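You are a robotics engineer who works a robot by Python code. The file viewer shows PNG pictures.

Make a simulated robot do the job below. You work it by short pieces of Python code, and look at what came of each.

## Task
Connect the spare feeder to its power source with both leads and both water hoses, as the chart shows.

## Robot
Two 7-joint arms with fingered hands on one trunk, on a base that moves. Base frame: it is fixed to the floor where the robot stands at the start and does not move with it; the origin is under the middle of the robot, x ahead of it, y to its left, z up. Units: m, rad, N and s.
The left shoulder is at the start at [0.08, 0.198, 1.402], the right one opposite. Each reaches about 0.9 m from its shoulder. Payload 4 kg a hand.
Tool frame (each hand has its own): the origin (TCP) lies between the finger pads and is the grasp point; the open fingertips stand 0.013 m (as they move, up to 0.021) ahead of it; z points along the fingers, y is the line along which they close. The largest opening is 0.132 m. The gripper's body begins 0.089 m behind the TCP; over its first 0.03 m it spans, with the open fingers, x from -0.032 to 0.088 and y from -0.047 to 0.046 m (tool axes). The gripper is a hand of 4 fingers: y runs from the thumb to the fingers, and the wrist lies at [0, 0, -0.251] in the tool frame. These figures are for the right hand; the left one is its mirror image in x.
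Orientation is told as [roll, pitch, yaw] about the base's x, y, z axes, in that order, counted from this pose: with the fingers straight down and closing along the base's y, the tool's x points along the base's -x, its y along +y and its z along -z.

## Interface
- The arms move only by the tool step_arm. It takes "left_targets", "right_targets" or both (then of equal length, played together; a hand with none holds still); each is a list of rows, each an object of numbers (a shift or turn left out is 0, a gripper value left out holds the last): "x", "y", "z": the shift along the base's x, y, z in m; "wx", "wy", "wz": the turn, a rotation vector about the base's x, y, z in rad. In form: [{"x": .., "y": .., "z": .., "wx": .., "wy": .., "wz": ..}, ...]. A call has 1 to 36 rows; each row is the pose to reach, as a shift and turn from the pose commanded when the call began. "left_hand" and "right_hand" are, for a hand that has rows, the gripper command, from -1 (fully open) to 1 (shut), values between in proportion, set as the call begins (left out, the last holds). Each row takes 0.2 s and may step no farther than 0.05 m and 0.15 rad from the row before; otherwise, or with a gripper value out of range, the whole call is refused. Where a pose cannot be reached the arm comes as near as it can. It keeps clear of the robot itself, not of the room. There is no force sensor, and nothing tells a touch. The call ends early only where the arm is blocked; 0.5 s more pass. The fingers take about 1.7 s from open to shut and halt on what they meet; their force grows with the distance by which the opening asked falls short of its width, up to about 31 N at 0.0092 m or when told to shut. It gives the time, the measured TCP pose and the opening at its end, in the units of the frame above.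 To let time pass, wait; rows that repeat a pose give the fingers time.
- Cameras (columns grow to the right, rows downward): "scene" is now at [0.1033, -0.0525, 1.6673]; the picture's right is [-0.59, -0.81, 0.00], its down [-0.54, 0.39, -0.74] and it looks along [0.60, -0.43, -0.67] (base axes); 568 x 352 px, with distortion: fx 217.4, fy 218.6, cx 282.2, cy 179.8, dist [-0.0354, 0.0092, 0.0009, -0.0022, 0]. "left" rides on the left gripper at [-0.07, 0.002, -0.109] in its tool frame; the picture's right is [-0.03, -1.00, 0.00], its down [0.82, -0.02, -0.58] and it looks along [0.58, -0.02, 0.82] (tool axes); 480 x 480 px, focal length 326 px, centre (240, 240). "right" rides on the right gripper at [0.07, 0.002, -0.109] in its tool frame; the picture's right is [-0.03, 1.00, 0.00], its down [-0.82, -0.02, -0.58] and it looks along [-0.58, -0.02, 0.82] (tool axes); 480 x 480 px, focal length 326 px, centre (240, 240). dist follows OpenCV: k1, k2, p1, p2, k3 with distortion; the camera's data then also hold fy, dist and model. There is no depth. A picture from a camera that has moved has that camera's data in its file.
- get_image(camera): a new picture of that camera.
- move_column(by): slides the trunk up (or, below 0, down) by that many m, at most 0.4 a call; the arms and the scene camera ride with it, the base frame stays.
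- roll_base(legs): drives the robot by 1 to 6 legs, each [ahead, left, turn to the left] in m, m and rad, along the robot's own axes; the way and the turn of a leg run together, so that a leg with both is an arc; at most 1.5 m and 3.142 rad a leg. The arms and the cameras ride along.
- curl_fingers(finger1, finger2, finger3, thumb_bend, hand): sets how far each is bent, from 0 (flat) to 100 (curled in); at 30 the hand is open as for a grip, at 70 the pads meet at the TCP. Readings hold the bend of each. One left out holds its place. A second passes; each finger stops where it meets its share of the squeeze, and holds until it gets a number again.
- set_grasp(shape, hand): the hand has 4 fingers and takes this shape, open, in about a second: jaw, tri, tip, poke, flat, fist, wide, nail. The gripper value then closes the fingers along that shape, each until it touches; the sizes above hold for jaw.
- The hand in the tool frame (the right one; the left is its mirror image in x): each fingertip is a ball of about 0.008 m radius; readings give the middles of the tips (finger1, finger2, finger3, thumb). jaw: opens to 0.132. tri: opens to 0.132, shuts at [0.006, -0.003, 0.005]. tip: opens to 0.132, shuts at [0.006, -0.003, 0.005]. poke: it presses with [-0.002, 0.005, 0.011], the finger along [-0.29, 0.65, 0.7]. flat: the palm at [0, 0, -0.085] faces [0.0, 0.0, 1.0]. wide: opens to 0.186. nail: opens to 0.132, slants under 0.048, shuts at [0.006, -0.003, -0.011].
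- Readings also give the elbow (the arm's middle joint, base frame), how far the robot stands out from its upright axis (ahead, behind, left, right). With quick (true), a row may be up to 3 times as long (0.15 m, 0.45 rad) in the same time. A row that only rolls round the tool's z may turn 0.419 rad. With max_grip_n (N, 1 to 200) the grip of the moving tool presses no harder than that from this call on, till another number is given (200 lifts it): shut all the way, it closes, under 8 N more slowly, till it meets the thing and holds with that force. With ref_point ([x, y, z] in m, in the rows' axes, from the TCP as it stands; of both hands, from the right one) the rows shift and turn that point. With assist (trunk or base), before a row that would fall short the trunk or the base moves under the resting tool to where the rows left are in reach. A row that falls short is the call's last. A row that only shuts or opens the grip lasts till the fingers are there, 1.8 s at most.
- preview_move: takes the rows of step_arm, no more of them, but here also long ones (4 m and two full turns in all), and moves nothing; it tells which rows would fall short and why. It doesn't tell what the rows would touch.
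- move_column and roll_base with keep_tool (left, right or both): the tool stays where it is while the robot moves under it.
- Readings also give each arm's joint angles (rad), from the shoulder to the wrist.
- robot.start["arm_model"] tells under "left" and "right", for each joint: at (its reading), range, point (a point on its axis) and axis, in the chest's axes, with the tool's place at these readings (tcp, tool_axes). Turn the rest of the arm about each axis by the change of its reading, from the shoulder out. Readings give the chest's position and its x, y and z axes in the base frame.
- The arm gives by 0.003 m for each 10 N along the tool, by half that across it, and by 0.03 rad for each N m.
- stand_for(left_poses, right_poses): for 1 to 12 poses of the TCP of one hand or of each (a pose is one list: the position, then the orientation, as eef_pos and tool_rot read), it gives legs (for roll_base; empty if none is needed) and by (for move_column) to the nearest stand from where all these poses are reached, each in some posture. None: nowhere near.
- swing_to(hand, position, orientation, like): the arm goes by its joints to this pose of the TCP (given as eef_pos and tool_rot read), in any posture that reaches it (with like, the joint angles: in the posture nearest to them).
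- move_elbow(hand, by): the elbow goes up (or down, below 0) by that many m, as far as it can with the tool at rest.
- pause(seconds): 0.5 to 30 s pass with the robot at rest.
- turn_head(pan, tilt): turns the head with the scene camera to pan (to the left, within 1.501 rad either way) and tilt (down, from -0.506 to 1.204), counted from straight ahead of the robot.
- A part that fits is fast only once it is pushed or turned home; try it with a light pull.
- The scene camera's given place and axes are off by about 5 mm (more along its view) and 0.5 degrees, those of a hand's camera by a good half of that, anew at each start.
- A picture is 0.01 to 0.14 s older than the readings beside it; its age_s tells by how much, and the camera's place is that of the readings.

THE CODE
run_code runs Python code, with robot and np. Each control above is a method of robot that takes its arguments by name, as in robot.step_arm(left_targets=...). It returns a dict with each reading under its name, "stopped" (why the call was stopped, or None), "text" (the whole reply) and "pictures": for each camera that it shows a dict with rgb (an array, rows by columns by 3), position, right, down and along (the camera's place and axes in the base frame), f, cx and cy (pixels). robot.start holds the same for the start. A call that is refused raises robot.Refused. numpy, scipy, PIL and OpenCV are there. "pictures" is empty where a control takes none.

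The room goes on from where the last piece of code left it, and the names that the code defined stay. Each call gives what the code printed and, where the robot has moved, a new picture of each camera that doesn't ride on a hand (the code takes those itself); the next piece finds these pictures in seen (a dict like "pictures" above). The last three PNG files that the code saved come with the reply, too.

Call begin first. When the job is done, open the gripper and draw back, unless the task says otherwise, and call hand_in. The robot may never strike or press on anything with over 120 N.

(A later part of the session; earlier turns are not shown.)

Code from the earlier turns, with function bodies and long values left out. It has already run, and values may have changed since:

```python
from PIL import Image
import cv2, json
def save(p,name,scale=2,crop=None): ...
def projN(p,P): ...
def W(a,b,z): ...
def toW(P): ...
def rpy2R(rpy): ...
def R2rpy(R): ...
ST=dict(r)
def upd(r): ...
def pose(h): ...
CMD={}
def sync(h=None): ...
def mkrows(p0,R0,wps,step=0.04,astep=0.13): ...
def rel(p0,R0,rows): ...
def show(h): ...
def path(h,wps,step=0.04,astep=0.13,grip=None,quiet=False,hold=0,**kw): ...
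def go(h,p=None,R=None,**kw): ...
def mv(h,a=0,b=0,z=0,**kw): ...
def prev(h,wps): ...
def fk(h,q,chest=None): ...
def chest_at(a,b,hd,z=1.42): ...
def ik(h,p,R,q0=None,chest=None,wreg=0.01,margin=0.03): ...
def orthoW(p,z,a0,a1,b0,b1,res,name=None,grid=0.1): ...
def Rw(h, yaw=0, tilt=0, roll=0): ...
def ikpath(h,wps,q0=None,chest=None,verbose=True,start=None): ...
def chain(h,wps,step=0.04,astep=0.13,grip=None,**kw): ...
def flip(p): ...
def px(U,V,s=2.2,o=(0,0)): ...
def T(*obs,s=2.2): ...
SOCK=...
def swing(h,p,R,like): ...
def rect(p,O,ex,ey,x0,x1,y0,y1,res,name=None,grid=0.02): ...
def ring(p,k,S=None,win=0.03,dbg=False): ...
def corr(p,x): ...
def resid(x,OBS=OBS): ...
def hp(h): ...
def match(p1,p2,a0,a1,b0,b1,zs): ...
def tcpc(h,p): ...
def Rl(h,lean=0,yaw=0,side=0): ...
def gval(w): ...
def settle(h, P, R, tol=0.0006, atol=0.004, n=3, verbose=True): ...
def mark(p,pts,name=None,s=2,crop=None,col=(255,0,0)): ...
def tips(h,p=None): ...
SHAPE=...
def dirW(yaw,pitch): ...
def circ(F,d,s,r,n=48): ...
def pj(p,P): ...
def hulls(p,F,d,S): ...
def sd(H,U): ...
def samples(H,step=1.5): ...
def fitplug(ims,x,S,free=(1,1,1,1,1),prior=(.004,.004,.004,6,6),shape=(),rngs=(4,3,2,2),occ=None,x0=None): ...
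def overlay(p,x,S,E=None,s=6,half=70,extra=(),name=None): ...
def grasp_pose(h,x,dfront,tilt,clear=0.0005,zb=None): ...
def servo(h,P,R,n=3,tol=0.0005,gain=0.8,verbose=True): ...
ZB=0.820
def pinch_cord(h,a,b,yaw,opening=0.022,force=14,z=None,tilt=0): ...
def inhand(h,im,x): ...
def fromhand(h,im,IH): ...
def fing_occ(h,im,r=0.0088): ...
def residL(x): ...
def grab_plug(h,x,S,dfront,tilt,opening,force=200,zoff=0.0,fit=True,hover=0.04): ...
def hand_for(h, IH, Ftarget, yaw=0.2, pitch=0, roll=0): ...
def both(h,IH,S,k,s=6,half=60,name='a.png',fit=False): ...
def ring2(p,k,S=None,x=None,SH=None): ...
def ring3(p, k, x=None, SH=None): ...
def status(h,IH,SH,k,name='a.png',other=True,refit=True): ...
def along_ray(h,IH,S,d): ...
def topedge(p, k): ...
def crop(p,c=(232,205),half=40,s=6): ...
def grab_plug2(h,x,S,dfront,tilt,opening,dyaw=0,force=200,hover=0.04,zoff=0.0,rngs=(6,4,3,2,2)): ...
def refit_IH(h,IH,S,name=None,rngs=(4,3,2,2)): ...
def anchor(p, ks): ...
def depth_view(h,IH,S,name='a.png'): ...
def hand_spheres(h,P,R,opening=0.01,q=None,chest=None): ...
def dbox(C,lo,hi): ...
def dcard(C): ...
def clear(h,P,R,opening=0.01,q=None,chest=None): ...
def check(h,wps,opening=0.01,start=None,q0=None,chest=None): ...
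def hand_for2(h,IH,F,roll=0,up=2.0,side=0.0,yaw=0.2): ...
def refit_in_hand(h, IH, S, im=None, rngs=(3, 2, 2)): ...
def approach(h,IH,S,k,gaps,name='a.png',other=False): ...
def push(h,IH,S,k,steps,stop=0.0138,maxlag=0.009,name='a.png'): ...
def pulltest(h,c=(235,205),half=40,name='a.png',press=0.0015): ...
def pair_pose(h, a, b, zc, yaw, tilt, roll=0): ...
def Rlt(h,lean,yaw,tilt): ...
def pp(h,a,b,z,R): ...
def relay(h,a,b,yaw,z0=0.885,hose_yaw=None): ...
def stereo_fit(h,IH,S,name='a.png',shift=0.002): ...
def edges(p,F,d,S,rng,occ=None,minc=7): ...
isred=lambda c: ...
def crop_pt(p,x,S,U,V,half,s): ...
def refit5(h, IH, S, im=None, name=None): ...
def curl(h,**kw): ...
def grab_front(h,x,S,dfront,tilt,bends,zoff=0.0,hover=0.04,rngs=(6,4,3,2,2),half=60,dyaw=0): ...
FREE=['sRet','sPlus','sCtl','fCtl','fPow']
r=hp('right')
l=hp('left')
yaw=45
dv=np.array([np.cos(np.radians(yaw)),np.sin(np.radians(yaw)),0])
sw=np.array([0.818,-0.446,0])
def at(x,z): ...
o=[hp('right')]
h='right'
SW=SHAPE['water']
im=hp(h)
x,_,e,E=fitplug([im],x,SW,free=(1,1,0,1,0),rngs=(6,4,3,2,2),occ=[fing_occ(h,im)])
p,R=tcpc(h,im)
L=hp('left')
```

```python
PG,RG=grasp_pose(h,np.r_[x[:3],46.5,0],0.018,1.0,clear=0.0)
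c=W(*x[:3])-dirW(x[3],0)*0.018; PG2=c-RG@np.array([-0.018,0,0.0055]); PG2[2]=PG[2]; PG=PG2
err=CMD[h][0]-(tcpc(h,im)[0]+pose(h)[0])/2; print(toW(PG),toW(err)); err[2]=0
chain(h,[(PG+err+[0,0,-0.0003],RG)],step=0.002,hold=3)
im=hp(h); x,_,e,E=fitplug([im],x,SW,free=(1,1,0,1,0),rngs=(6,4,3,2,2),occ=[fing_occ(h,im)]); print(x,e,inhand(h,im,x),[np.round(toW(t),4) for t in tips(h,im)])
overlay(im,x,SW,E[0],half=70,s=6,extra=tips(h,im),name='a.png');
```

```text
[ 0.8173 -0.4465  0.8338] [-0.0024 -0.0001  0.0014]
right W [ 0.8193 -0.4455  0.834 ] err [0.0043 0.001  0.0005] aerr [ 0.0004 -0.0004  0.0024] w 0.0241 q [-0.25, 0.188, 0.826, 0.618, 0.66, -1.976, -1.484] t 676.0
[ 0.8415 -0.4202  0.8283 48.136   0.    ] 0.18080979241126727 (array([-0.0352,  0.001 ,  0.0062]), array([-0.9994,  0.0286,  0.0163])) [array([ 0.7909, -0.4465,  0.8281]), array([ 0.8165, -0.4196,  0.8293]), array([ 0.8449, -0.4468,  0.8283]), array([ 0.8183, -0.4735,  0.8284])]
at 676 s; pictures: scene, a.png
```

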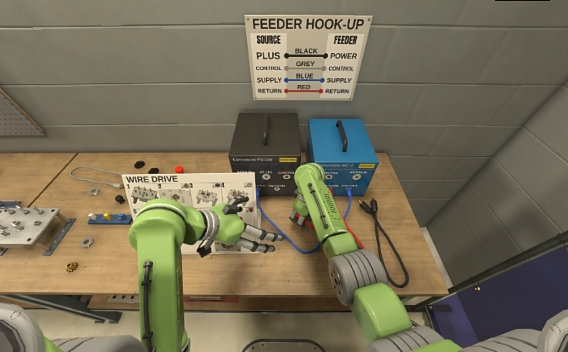

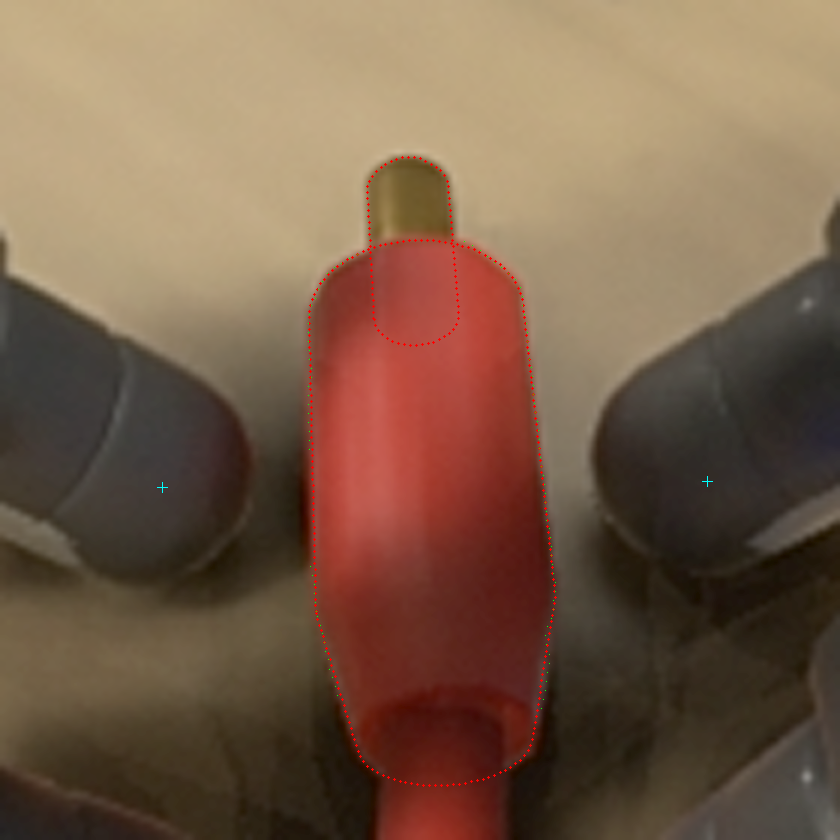

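```python
go(h,grip=1,hold=4,max_grip_n=200); print(ST[h+'_fingertips'],ST[h+'_bend'])
im=hp(h); x,_,e,E=fitplug([im],x,SW,free=(1,1,0,1,0),occ=[fing_occ(h,im)]); print(x,e); os_=[overlay(im,x,SW,E[0],half=60,s=6,extra=tips(h,im))]
IH=inhand(h,im,x); print('IH',IH)
mv(h,z=0.03,step=0.006,hold=3,quiet=True); im=hp(h); print(ST[h+'_fingertips'])
os_.append(overlay(im,fromhand(h,im,IH),SW,None,half=60,s=6))
Image.fromarray(np.hstack(os_)).save('a.png')
L=hp('left'); overlay(L,fromhand(h,im,IH),SW,None,half=50,s=8,name='b.png');
```

```text
right W [ 0.8173 -0.4463  0.8345] err [0.0023 0.0003 0.001 ] aerr [-0.004   0.0037  0.0044] w 0.0037 q [-0.251, 0.188, 0.827, 0.616, 0.658, -1.983, -1.48] t 677.5
[[0.0178, 0.0117, 0.0063], [-0.0188, 0.0149, 0.0046], [-0.0176, -0.0137, 0.0053], [0.0191, -0.0095, 0.0056]] [67.0, 67.0, 67.0, 70.0]
[ 0.843  -0.4191  0.8283 44.0902  0.    ] 0.22162915135868388
IH (array([-0.0378,  0.0006,  0.0068]), array([-0.9989, -0.0441,  0.0117]))
[[0.0178, 0.0117, 0.0063], [-0.0179, 0.0129, 0.0053], [-0.0173, -0.0115, 0.0037], [0.0184, -0.009, 0.0059]]
at 680 s; pictures: scene, a.png, b.png
```

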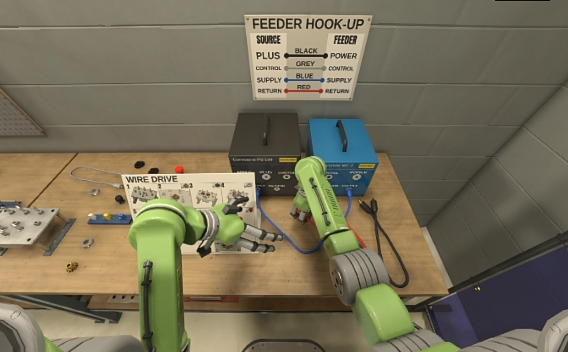

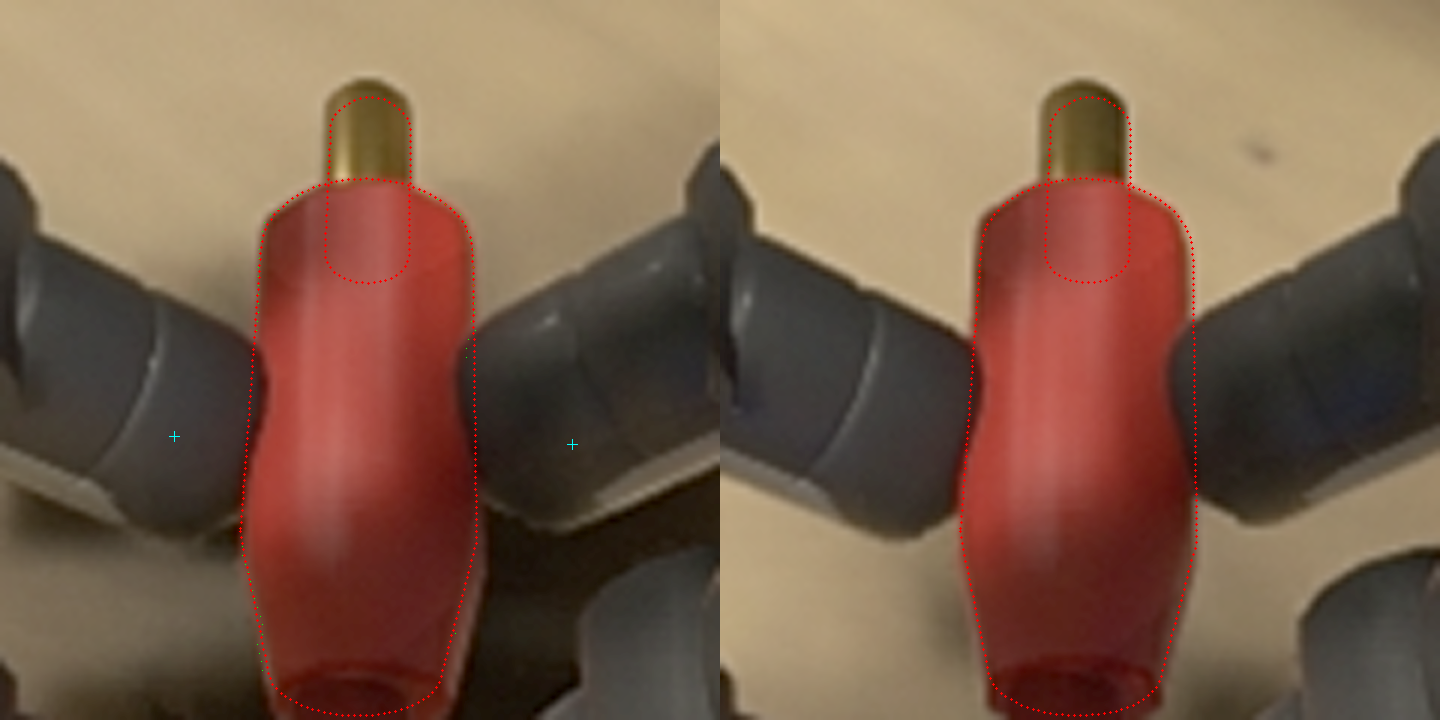

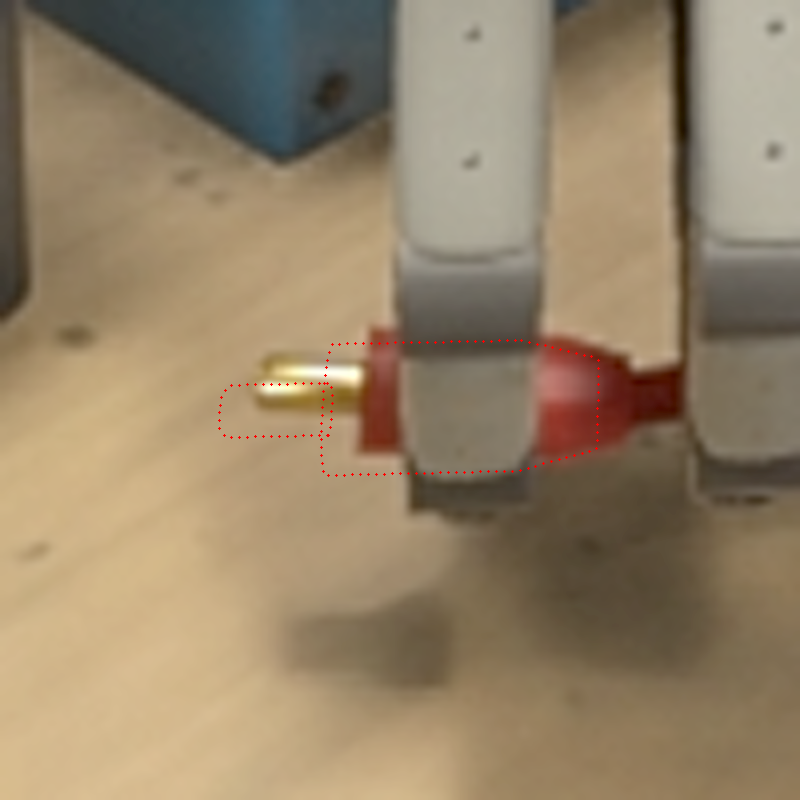

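```python
mv(h,z=0.03,step=0.006,hold=3,quiet=True); print(ST[h+'_fingertips'])
chain('left',[(W(0.69,-0.33,1.01),Rw('left',-48,40))],hold=3)
im=anchor(hp(h),FREE); L=anchor(hp('left'),FREE); print(ST[h+'_fingertips'])
xh=fromhand(h,im,along_ray(h,IH,SW,0.004))
Image.fromarray(np.hstack([overlay(im,xh,SW,None,half=60,s=6),overlay(L,xh,SW,None,half=45,s=8)])).save('a.png'); save(L,'b.png',1.5)
```

```text
[[0.0178, 0.0117, 0.0063], [-0.0179, 0.0129, 0.0053], [-0.0173, -0.0115, 0.0037], [0.0184, -0.009, 0.0059]]
left W [ 0.6901 -0.3292  1.0102] err [0.0001 0.0008 0.0002] aerr [ 0.      0.0031 -0.0028] w 0.1307 q [-0.12, -0.822, 1.216, 1.735, 1.052, -1.909, -1.548] t 682.9
 anchor ['sRet'] [ 0.9 -0.7  0.3]
 anchor ['sRet', 'sCtl'] [ 0.9 -1.2  0. ]
[[0.0178, 0.0117, 0.0063], [-0.0179, 0.0129, 0.0053], [-0.0173, -0.0115, 0.0037], [0.0184, -0.009, 0.0059]]
at 683 s; pictures: scene, a.png, b.png
```

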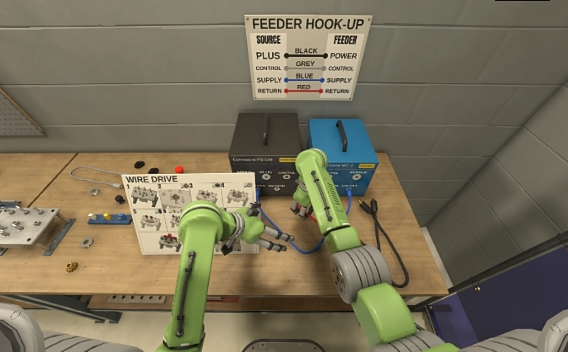

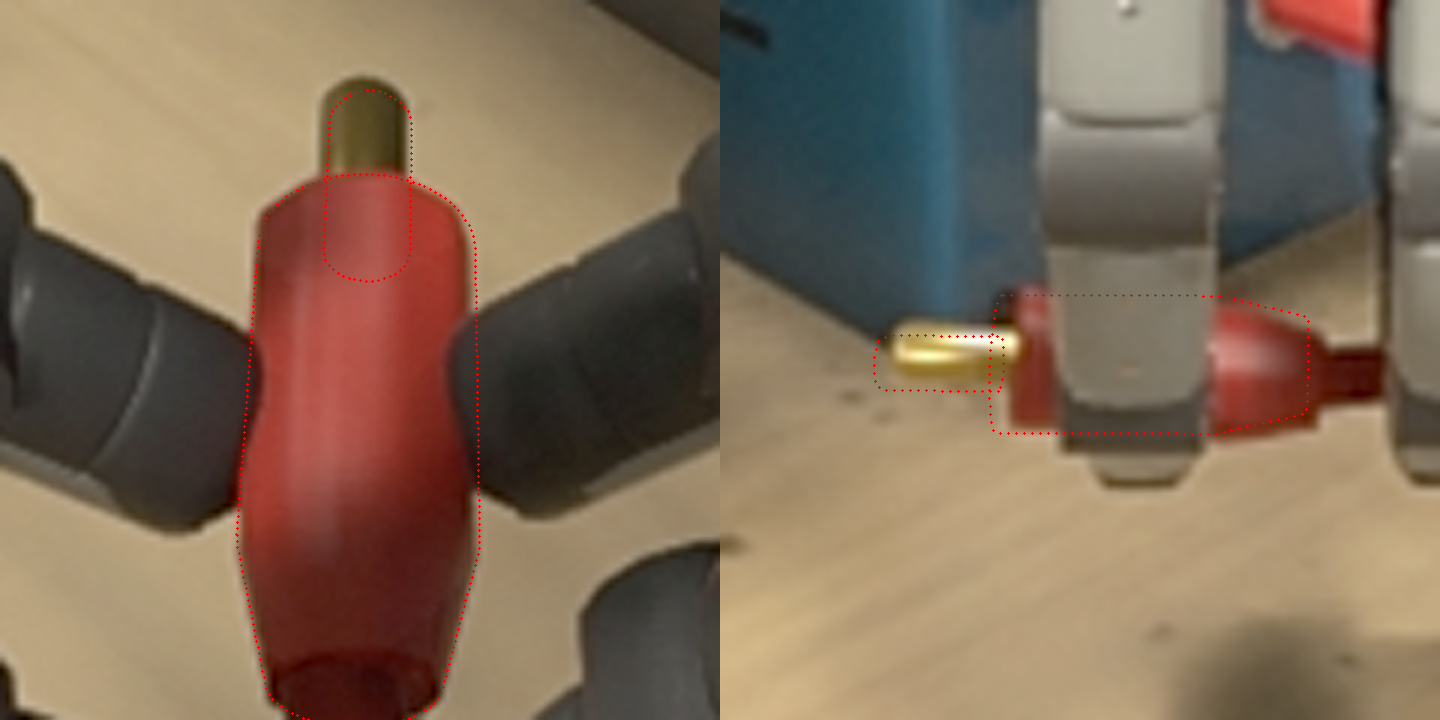

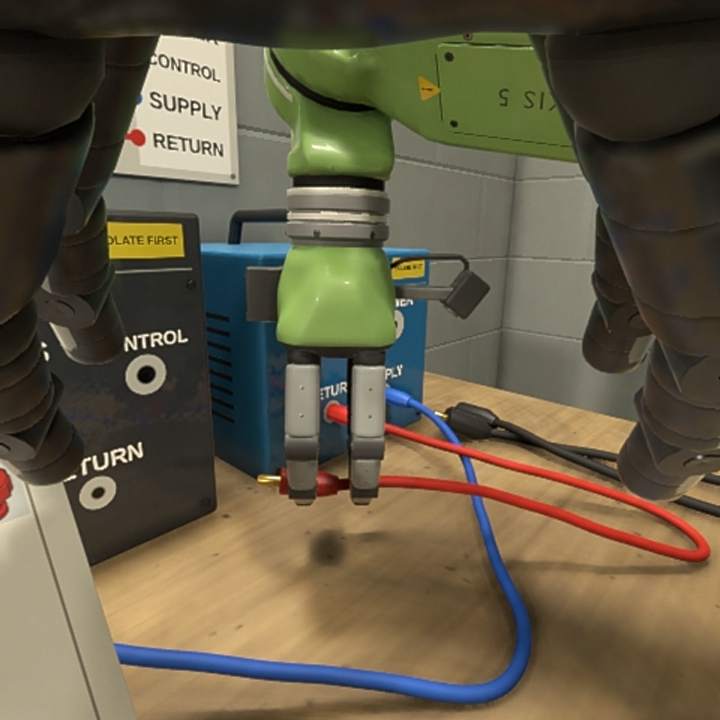

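```python
def joint_fit(h,IH,S,im,L,name='a.png',pitch0=None,bias=True,useL=True):
    x=fromhand(h,im,IH); im=dict(im); im['pin']=True; L=dict(L); L['pin']=True
    if pitch0 is not None: x[4]=pitch0
    x,_,e,E=fitplug([im],x,S,prior=(.002,.002,.0015,6,4),rngs=(4,3,2,2),occ=[fing_occ(h,im,0.0095)]); print('own',x,e)
    half=60 if S['R']<0.01 else 80
    a=overlay(im,x,S,E[0],half=half,s=720//(2*half)); b=overlay(L,x,S,None,half=half*3//4,s=8 if half==60 else 6)
    hh=min(a.shape[0],b.shape[0]); Image.fromarray(np.hstack([a[:hh],b[:hh]])).save(name); return x
print(xh)
x5=joint_fit(h,along_ray(h,IH,SW,0.004),SW,im,L,pitch0=5); IH5=inhand(h,im,x5); print(IH5)
```

```text
[ 0.8427 -0.421   0.8886 44.0983  0.1797]
own [ 0.8429 -0.4203  0.8886 44.6196  4.6812] 0.16430450548928377
(array([-0.0356,  0.001 ,  0.0041]), array([-0.9972, -0.0349, -0.0667]))
at 683 s; pictures: a.png
```

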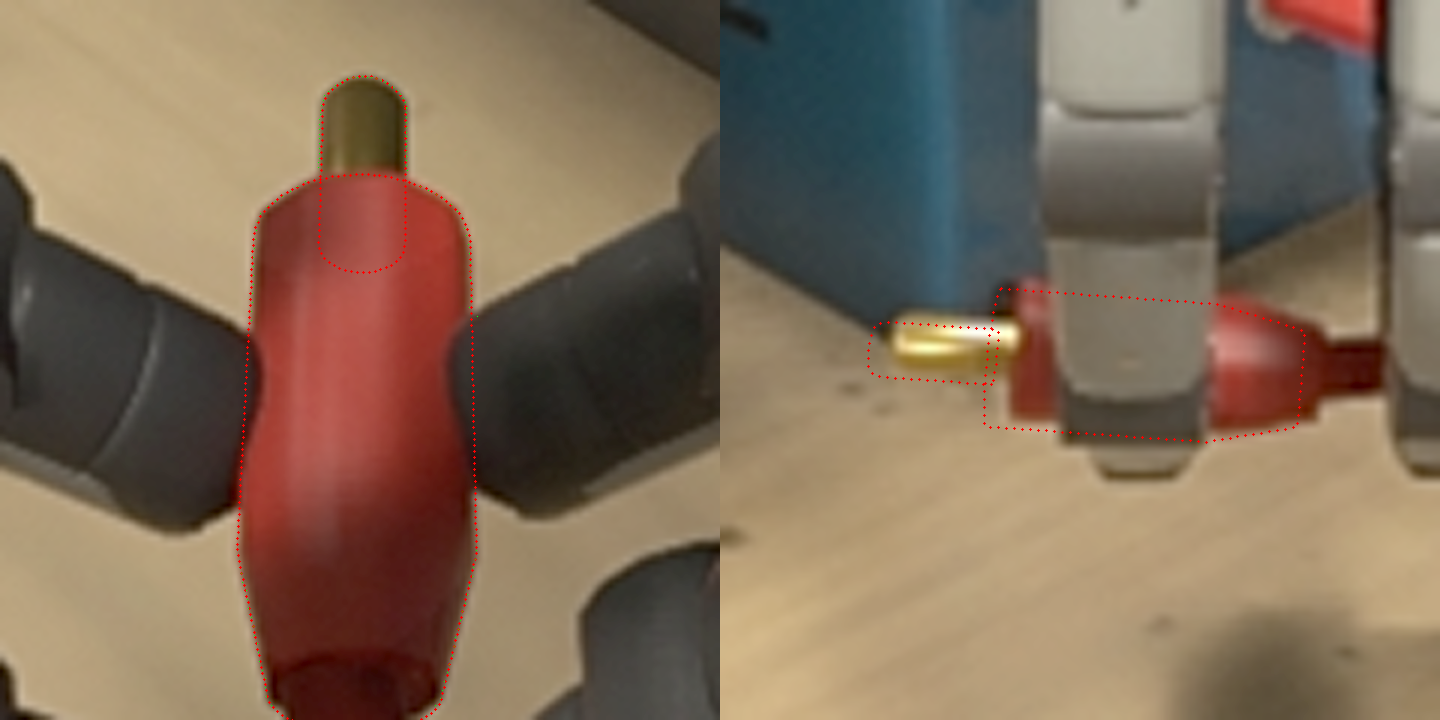

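```python
IH=along_ray(h,IH5,SW,0.0018); print(IH)
chain('left',[(W(0.64,-0.28,1.10),Rw('left',-50,45)),(W(0.62,-0.20,1.16),Rw('left',-45,45))],quiet=True); show('left')
k='sRet'; Sk=SOCK[k]
print({k_:v for k_,v in ST.items() if 'chest' in k_ or 'base' in k_})
wps=[hand_for2(h,IH,Sk+[-0.06,-0.04,0.012],roll=5,up=3.5,yaw=20),hand_for2(h,IH,Sk+[-0.04,0,0.002],roll=10,up=3.5),hand_for2(h,IH,Sk+[0,0,0],roll=10,up=3.5)]
for p,R in wps: print(toW(p),toW(R[:,2]))
check(h,wps)
```

```text
(array([-0.0343,  0.001 ,  0.0028]), array([-0.9972, -0.0349, -0.0667]))
STOPPED: stopped in row 4 (left hand): the arm was blocked (arm near the robot's body); the commanded pose is now the measured one
time: 684.9
left_eef_pos: [0.5235, -0.5071, 1.0601]
left_tool_rot: [-0.001, 0.747, 1.936]
left_gripper_width: 0.1307
left_shape: jaw
left_bend: [30.0, 30.0, 30.0, 31.0]
left_fingertips: [[-0.0181, 0.0737, 0.005], [0.0185, 0.0739, 0.0052], [0.0173, -0.0746, 0.0047], [-0.0175, -0.074, 0.0048]]
left_joint angles: [0.037, -0.963, 1.332, 1.859, 1.262, -2.068, -1.543]
left_elbow: [0.2073, -0.2637, 1.0886]
right_eef_pos: [0.6192, -0.6992, 0.8914]
right_tool_rot: [0.001, -0.014, 0.465]
right_gripper_width: 0.0036
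right_shape: jaw
right_bend: [68.0, 67.0, 68.0, 70.0]
right_fingertips: [[0.0178, 0.0117,
left W [ 0.6648 -0.2988  1.0601] err [ 0.0448 -0.0988 -0.0999] aerr [ 0.0286  0.0256 -0.0725] w 0.1307 q [0.037, -0.963, 1.332, 1.859, 1.262, -2.068, -1.543] t 684.9
left W [ 0.6648 -0.2988  1.0601] err [0. 0. 0.] aerr [0. 0. 0.] w 0.1307 q [0.037, -0.963, 1.332, 1.859, 1.262, -2.068, -1.543] t 684.9
{'chest position': [0.1119, -0.4388, 1.3265], 'chest axes': [[0.9402, -0.3405, -0.0029], [0.3405, 0.9402, -0.0003], [0.0028, -0.0007, 1.0]]}
[ 0.8443 -0.3953  0.8915] [-0.0347  0.0787 -0.9963]
[ 0.8614 -0.3441  0.8813] [-0.0063  0.1722 -0.985 ]
[ 0.9014 -0.3441  0.8793] [-0.0063  0.1722 -0.985 ]
0 [-0.29  0.41  0.84  0.4   0.77 -2.04 -0.97] ik 0.0000 {'src': (0.04, 'palm'), 'fdr': (0.057, 'finger'), 'bench': (0.057, 'finger')}
1 [-0.33  0.54  0.71  0.33  0.75 -1.85 -0.7 ] ik 0.0000 {'card': (0.052, 'palm'), 'src': (0.035, 'wrist'), 'bench': (0.046, 'finger')}
2 [-0.31  0.9   0.31  0.26  0.69 -1.7  -0.8 ] ik 0.0000 {'src': (-0.005, 'wrist'), 'bench': (0.044, 'finger')}
at 685 s; pictures: scene
```

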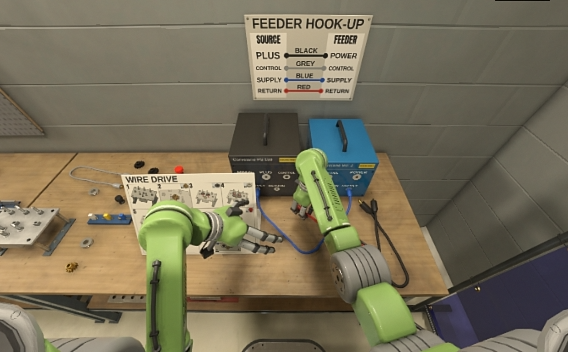

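```python
print(toW(ST['chest position']),[k_ for k_ in ST])
for hh in('left','right'): print(hh,clear(hh,*pose(hh),0.13 if hh=='left' else 0.01,np.array(ST[hh+'_joint angles'])))
p,R=pose('left'); print(clear('left',p+W(0,0.09,0),R,0.13,np.array(ST['left_joint angles'])))
```

```text
[ 0.2545 -0.3746  1.3265] ['stopped', 'text', 'time', 'left_eef_pos', 'left_tool_rot', 'left_gripper_width', 'left_shape', 'left_bend', 'left_fingertips', 'left_joint angles', 'left_elbow', 'right_eef_pos', 'right_tool_rot', 'right_gripper_width', 'right_shape', 'right_bend', 'right_fingertips', 'right_joint angles', 'right_elbow', 'trunk travel left (down, up)', 'robot x, y, heading', 'stands out', 'chest position', 'chest axes', 'head pan, tilt', 'pictures', "left joints allow a turn about the tool's z of", 'left hand out of reach, approached as far as the arm can', "right joints allow a turn about the tool's z of", 'right hand out of reach, approached as far as the arm can', 'cut short', 'stopped in row 4 (left hand)']
left {'card': (0.067, 'finger'), 'src': (0.196, 'finger'), 'fdr': (0.292, 'finger'), 'bench': (0.216, 'finger'), 'strut': (0.146, 'finger')}
right {'card': (0.114, 'palm'), 'src': (0.065, 'finger'), 'fdr': (0.058, 'finger'), 'bench': (0.058, 'finger'), 'strut': (0.196, 'finger')}
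{'card': (0.067, 'finger'), 'src': (0.196, 'finger'), 'fdr': (0.362, 'finger'), 'bench': (0.216, 'finger'), 'strut': (0.138, 'finger')}
at 685 s; pictures: none, as the robot has not moved
```

```python
r=upd(robot.roll_base(legs=[[0,0.09,0]],keep_tool='right')); sync(); show('right'); print(toW(ST['chest position']),ST['robot x, y, heading'],ST['right_fingertips'])
wps=[hand_for2(h,IH,Sk+[-0.07,-0.04,0.012],roll=4,up=4.5,yaw=20),hand_for2(h,IH,Sk+[-0.04,0,0.002],roll=8,up=4.5),hand_for2(h,IH,Sk+[0,0,0],roll=8,up=4.5)]
check(h,wps)
```

```text
right W [ 0.8177 -0.4495  0.8917] err [0. 0. 0.] aerr [0. 0. 0.] w 0.0036 q [-0.066, 0.075, 1.037, 0.663, 0.789, -2.201, -1.538] t 687.5
[ 0.2526 -0.2866  1.3273] [0.1343, -0.3542, -0.347] [[0.0178, 0.0117, 0.0063], [-0.0179, 0.0129, 0.0053], [-0.0173, -0.0115, 0.0037], [0.0184, -0.009, 0.0059]]
0 [-0.14  0.22  0.99  0.5   0.79 -2.11 -1.08] ik 0.0000 {'src': (0.053, 'palm'), 'bench': (0.056, 'finger')}
1 [-0.2   0.38  0.85  0.39  0.76 -1.93 -0.78] ik 0.0000 {'card': (0.048, 'palm'), 'src': (0.038, 'wrist'), 'bench': (0.045, 'finger')}
2 [-0.18  0.67  0.56  0.3   0.7  -1.81 -0.87] ik 0.0000 {'card': (0.059, 'wrist'), 'src': (-0.002, 'wrist'), 'bench': (0.043, 'finger')}
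at 688 s; pictures: scene
```

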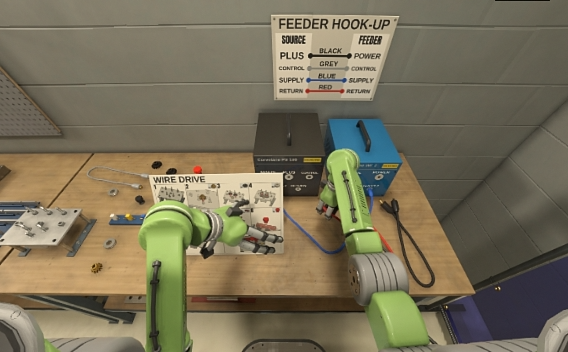

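```python
r=upd(robot.move_column(by=-0.03,keep_tool='right')); sync(); print(toW(ST['chest position']),ST['trunk travel left (down, up)'])
check(h,wps)
chain(h,wps[:2],step=0.012,astep=0.06,hold=3); print(ST[h+'_fingertips'])
off=status(h,IH,SW,k,other=False)
```

```text
[ 0.2512 -0.2852  1.2997] [-0.707, 0.133]
0 [-0.14  0.22  1.04  0.49  0.85 -2.2  -1.03] ik 0.0000 {'src': (0.053, 'palm'), 'bench': (0.056, 'finger')}
1 [-0.19  0.38  0.91  0.39  0.81 -2.02 -0.73] ik 0.0000 {'card': (0.048, 'palm'), 'src': (0.038, 'wrist'), 'bench': (0.045, 'finger')}
2 [-0.18  0.66  0.63  0.31  0.75 -1.9  -0.82] ik 0.0000 {'card': (0.059, 'wrist'), 'src': (-0.002, 'wrist'), 'bench': (0.043, 'finger')}
right W [ 0.8607 -0.346   0.879 ] err [-0.0007 -0.0021 -0.0018] aerr [ 0.0025 -0.0025  0.0046] w 0.0036 q [-0.195, 0.349, 0.942, 0.393, 0.805, -2.014, -0.738] t 692.2
[[0.0178, 0.0117, 0.0063], [-0.0179, 0.0129, 0.0053], [-0.0173, -0.0115, 0.0037], [0.0184, -0.009, 0.0059]]
 refit dx mm [ 1. -0.  0.] dyaw -0.6 res 0.10 ring (array([ 0. ,  0.4, -0.1]), 11.52, 90) camshift [-0.5 -0.5  0.5]
 TIP-HOLE mm [-26.2  -2.3   1.6] yaw,pitch [-0.3  4.5] tips [ 11.7  12.9 -11.5  -9. ] cmd-meas [1.2 2.3 1.6]
at 692 s; pictures: scene, a.png
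```

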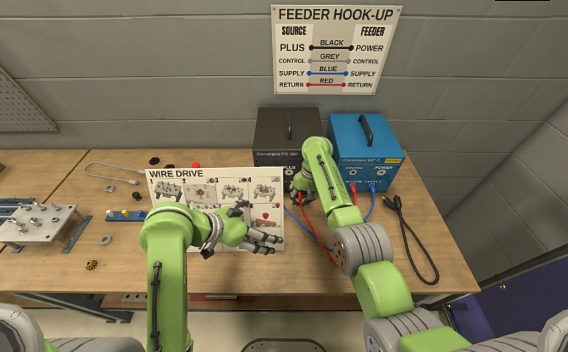

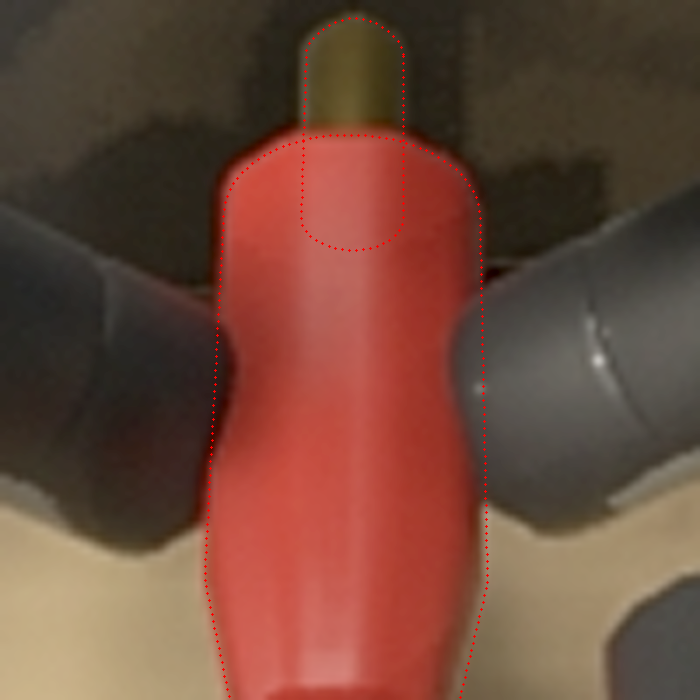

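```python
IH=refit5(h,IH,SW); print(IH)
off=approach(h,IH,SW,k,[0.012,0.005,0.002])
```

```text
refit5 [0.7 0.  0.1] [-0.3 -1.4] res 0.26
(array([-0.0349,  0.0011,  0.0027]), array([-0.9981, -0.0428, -0.0439]))
 ring (array([-0. ,  0.4, -0.1]), 11.52, 90) camshift [-0.6 -0.5  0.6]
 TIP-HOLE mm [-25.6  -2.3   1.3] yaw,pitch [-0.5  3.1] tips [ 11.7  12.9 -11.5  -9. ] cmd-meas [1.2 2.3 1.6]
 ring (array([0. , 0. , 1.6]), 11.47, 78) camshift [-0.9 -0.2 -0.8]
 TIP-HOLE mm [-11.3   0.3   0.1] yaw,pitch [-0.4  3.2] tips [ 11.7  12.9 -11.5  -9. ] cmd-meas [0.5 1.9 1.7]
 ring (array([0. , 0.5, 0.5]), 11.41, 77) camshift [-1.4 -0.7  0.7]
 TIP-HOLE mm [-4.3 -0.4  1.1] yaw,pitch [-0.5  3.1] tips [ 11.7  12.9 -11.5  -9. ] cmd-meas [-0.2  2.3  0.5]
 ring (array([-0. ,  0.6,  1.2]), 11.33, 76) camshift [-2.1 -1.   0.6]
 TIP-HOLE mm [-2.4 -0.3 -0.5] yaw,pitch [-0.4  3.1] tips [ 11.7  12.9 -11.5  -9. ] cmd-meas [0.2 2.6 1.1]
at 696 s; pictures: scene, a.png
```

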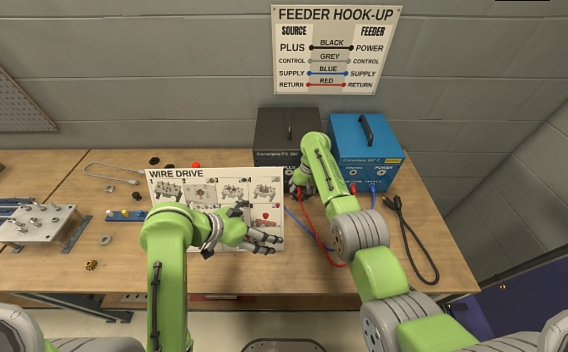

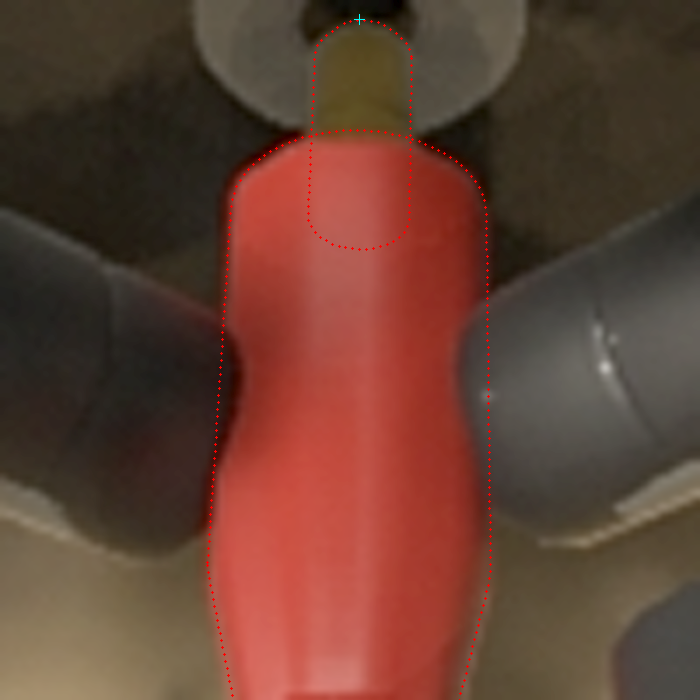

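```python
mv(h,b=0.0003,z=0.0009,hold=2,quiet=True)
off=push(h,IH,SW,k,[0.003,0.003,0.003],maxlag=0.004)
```

```text
refit dx mm [-0.8  0.1  0. ] dyaw 0.3 res 0.24 ring (array([-0. ,  1.9,  0.6]), 11.49, 69) camshift [-0.7 -2.   0. ]
 TIP-HOLE mm [1.3 1.3 0.9] yaw,pitch [-0.5  3.1] tips [ 11.7  12.9 -11.5  -9. ] cmd-meas [-0.5  1.2  0.7]
  lag -1.9 aerr [ 0.5 -2.5  4.6]
 refit dx mm [-0.9 -0.2  0. ] dyaw -0.6 res 0.23 ring (array([-0. ,  1.2,  0.6]), 11.48, 65) camshift [-0.7 -1.3  0.1]
 TIP-HOLE mm [3.6 0.7 0.6] yaw,pitch [-0.6  3. ] tips [ 11.7  12.9 -11.5  -9. ] cmd-meas [0.2 1.8 0.9]
  lag -1.2 aerr [0.4 0.5 3.6]
 refit dx mm [-0.9 -0.5  0. ] dyaw -1.3 res 0.25 ring (array([-0. ,  0.4,  0.9]), 11.44, 64) camshift [-1.1 -0.6  0.1]
 TIP-HOLE mm [4.7 1.2 0.1] yaw,pitch [-0.6  3. ] tips [ 11.7  12.9 -11.5  -9. ] cmd-meas [2.1 1.3 1.3]
  lag 2.4 aerr [0.4 0.5 3.6]
at 700 s; pictures: scene, a.png
```

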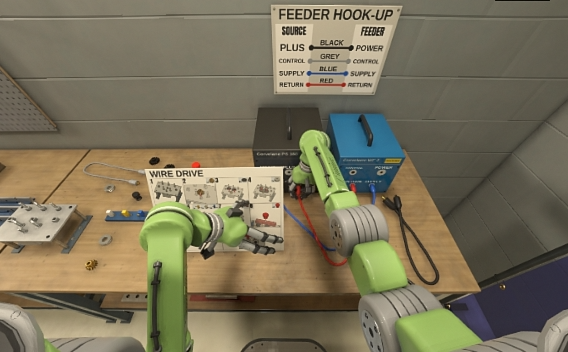

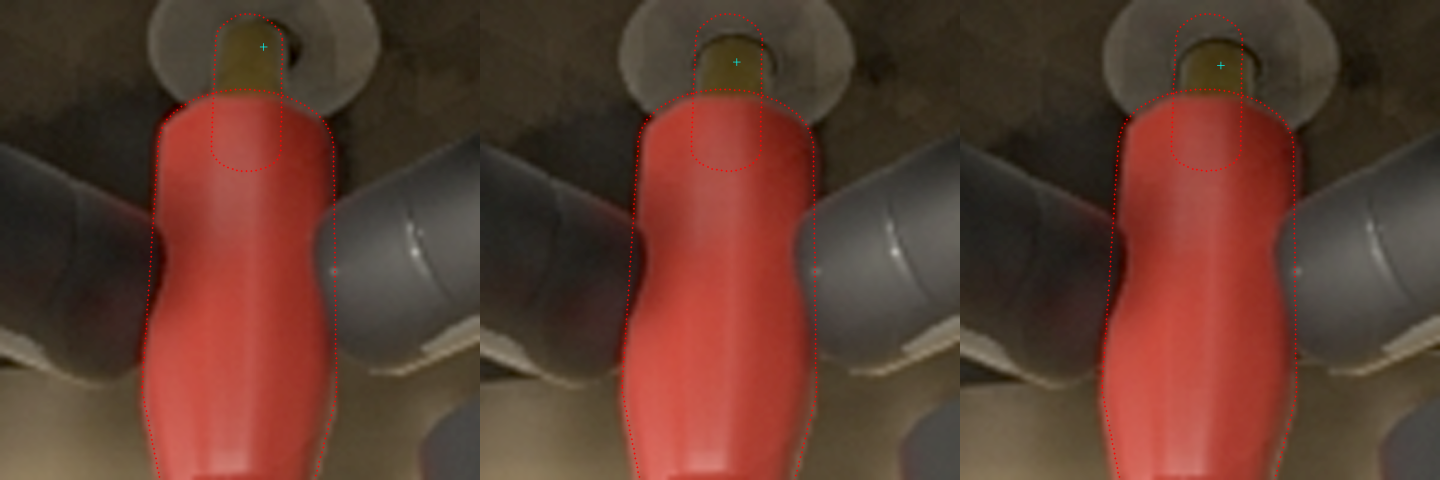

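```python
mv(h,b=-0.0009,hold=1,quiet=True)
off=push(h,IH,SW,k,[0.003,0.003,0.002,0.002,0.002,0.002],stop=0.0145,maxlag=0.009)
```

```text
refit dx mm [-0.8  0.   0. ] dyaw -0.3 res 0.29 ring (array([-0. ,  0.3,  1.4]), 11.45, 60) camshift [-1.  -0.5 -0.4]
 TIP-HOLE mm [ 7.6  0.3 -0.2] yaw,pitch [-0.3  3.1] tips [ 11.7  14.4 -11.5  -9. ] cmd-meas [2.2 1.5 1.7]
  lag 1.7 aerr [1.4 0.5 7.6]
 refit dx mm [-1.  -0.1  0. ] dyaw -0.6 res 0.25 ring (array([-0. ,  1. ,  1.7]), 11.43, 50) camshift [-1.1 -1.2 -0.6]
 TIP-HOLE mm [8.9 0.4 0.4] yaw,pitch [-0.4  2.9] tips [ 11.7  14.4 -11.5  -9. ] cmd-meas [3.9 1.4 1. ]
  lag 3.1 aerr [1.3 2.5 7.6]
 refit dx mm [-1.4 -0.   0. ] dyaw -0.5 res 0.23 ring (array([ 0. ,  1.8, -1. ]), 11.58, 48) camshift [ 0.1 -1.8  0.9]
 TIP-HOLE mm [10.2  0.3  1. ] yaw,pitch [-0.5  2.8] tips [ 11.7  14.4 -11.5  -9. ] cmd-meas [4.7 1.4 0.2]
  lag 2.8 aerr [2.3 3.5 5.6]
 refit dx mm [-1.5  0.   0. ] dyaw -0.5 res 0.18 ring (array([ 0. ,  1.7, -0.9]), 11.58, 48) camshift [ 0.1 -1.7  0.8]
 TIP-HOLE mm [10.4  0.3  0.9] yaw,pitch [-0.4  2.8] tips [ 11.7  14.4 -11.5  -9. ] cmd-meas [6.4 1.4 0.4]
  lag 4.6 aerr [2.3 4.5 5.6]
 refit dx mm [-1.5  0.   0. ] dyaw -0.6 res 0.25 ring (array([0. , 1. , 1.1]), 11.47, 47) camshift [-0.8 -1.2 -0.3]
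 TIP-HOLE mm [11.5  0.4  0.2] yaw,pitch [-0.1  2.6] tips [ 11.7  14.4 -11.5  -9. ] cmd-meas [7.3 1.6 0.9]
  lag 5.8 aerr [2.3 4.5 7.6]
 refit dx mm [-1.5  0.2  0. ] dyaw -0.3 res 0.41 ring None camshift [0. 0. 0.]
 TIP-HOLE mm [18.1  1.2  0.6] yaw,pitch [-0.2  2.8] tips [ 11.7  14.4 -11.5  -9. ] cmd-meas [2.7 0.7 0.6]
  lag 4.5 aerr [2.3 4.5 7.6]
at 708 s; pictures: scene, a.png
```

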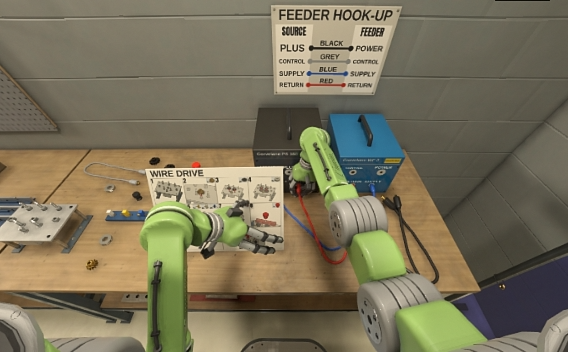

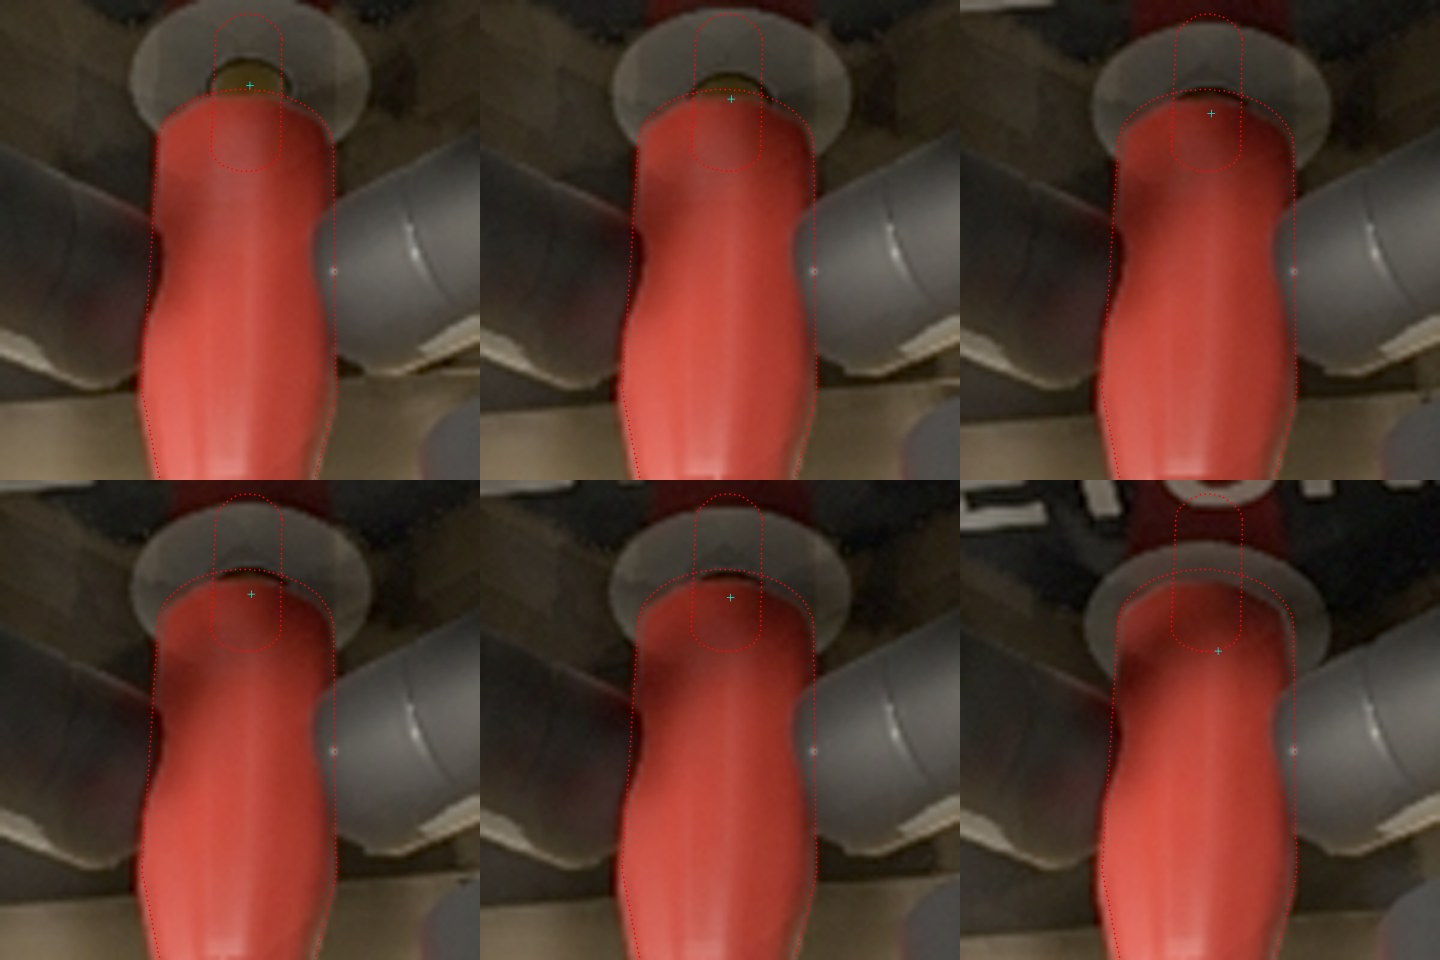

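```python
pulltest(h,c=(236,205),press=0.0015)
```

```text
pressed: at 0.9019 lag 6.1
pulled: at 0.9005 lag -2.6
at 713 s; pictures: scene, a.png
```

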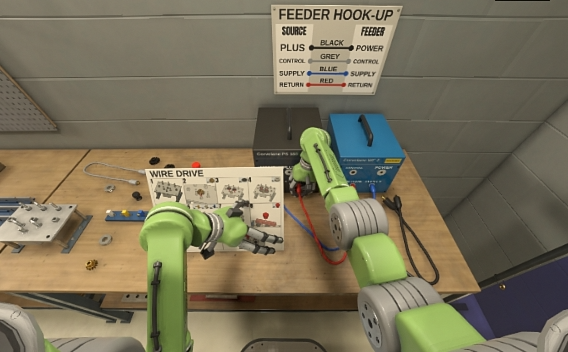

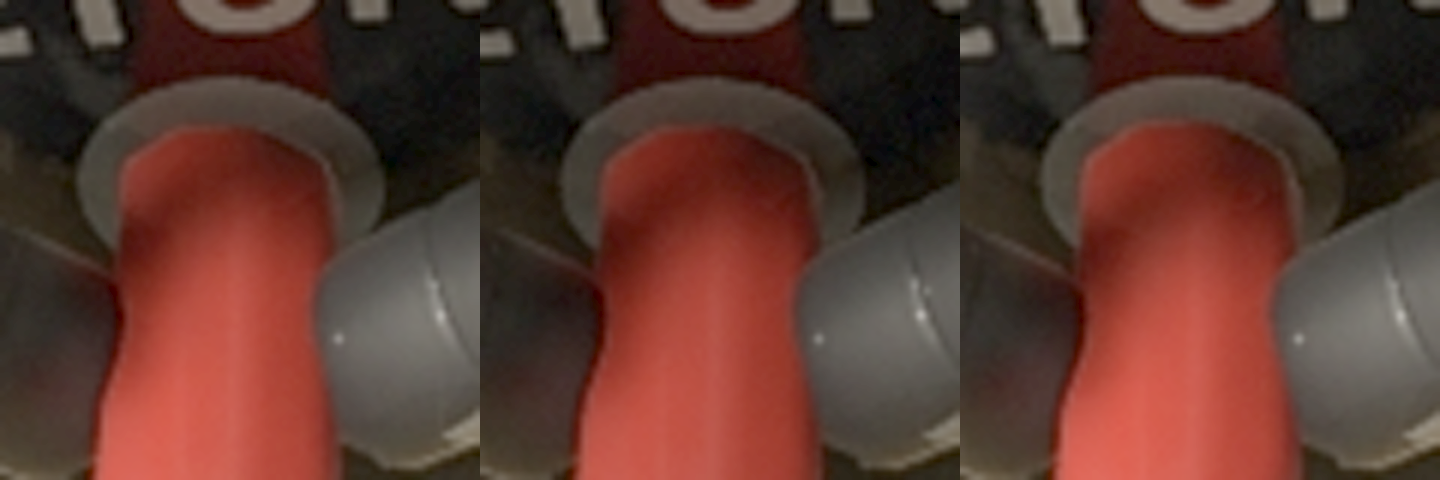

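```python
o=[crop(hp(h),(236,205),40,6)]
mv(h,a=-0.0055,step=0.001,hold=3,quiet=True); print(toW(pose(h)[0]),toW(CMD[h][0]-pose(h)[0]),ST[h+'_fingertips']); o.append(crop(hp(h),(236,205),40,6))
mv(h,a=0.011,step=0.001,hold=3,quiet=True); print(toW(pose(h)[0]),toW(CMD[h][0]-pose(h)[0])); o.append(crop(hp(h),(236,205),40,6))
mv(h,a=-0.0055,step=0.001,hold=2,quiet=True)
Image.fromarray(np.hstack(o)).save('a.png')
```

```text
[ 0.9001 -0.3426  0.8795] [-0.0042  0.0004 -0.0001] [[0.0178, 0.0117, 0.0063], [-0.0178, 0.013, 0.0054], [-0.0173, -0.0115, 0.0037], [0.0184, -0.009, 0.0059]]
[ 0.9019 -0.3422  0.8796] [ 0.005  -0.0001 -0.0002]
at 720 s; pictures: scene, a.png
```

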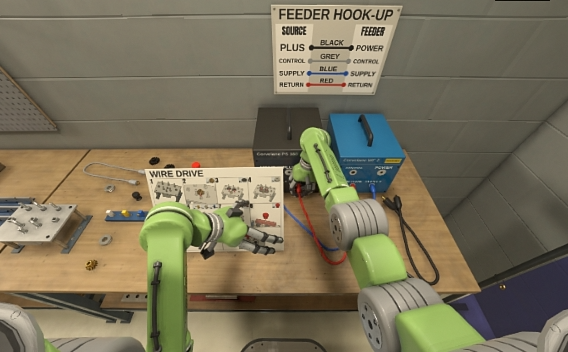

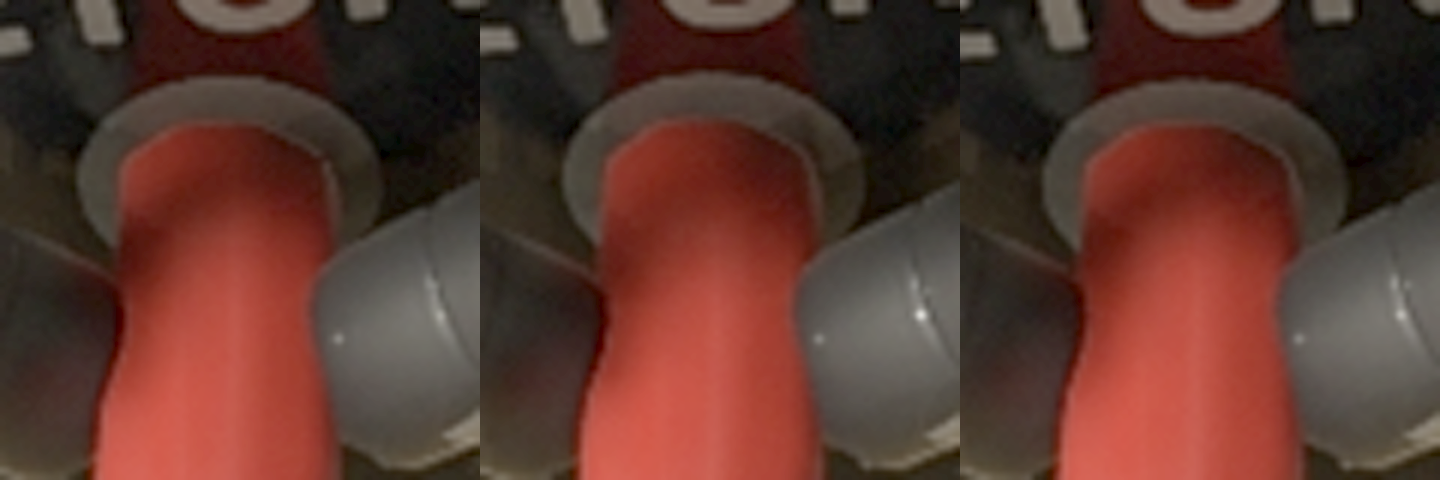

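```python
go(h,grip=gval(0.036),hold=3,quiet=True); o=[hp(h)]
R=CMD[h][1]
chain(h,[(CMD[h][0]+W(-0.004,0,0)-R[:,2]*0.012,R),(CMD[h][0]+W(-0.02,0,0)-R[:,2]*0.04,R),(W(0.83,-0.37,0.96),Rw(h,15,10))],step=0.012,hold=2); o.append(hp(h))
Image.fromarray(np.hstack([cv2.resize(p['rgb'],None,fx=1.6,fy=1.6,interpolation=cv2.INTER_CUBIC) for p in o])).save('a.png')
FREE=['sPlus','sCtl','fCtl','fPow']
```

```text
right W [ 0.8299 -0.3685  0.9601] err [-0.0001  0.0015  0.0001] aerr [ 0.0042 -0.0004 -0.0001] w 0.0361 q [-0.22, -0.007, 1.354, 0.595, 0.791, -2.203, -0.833] t 724.0
at 724 s; pictures: scene, a.png
```

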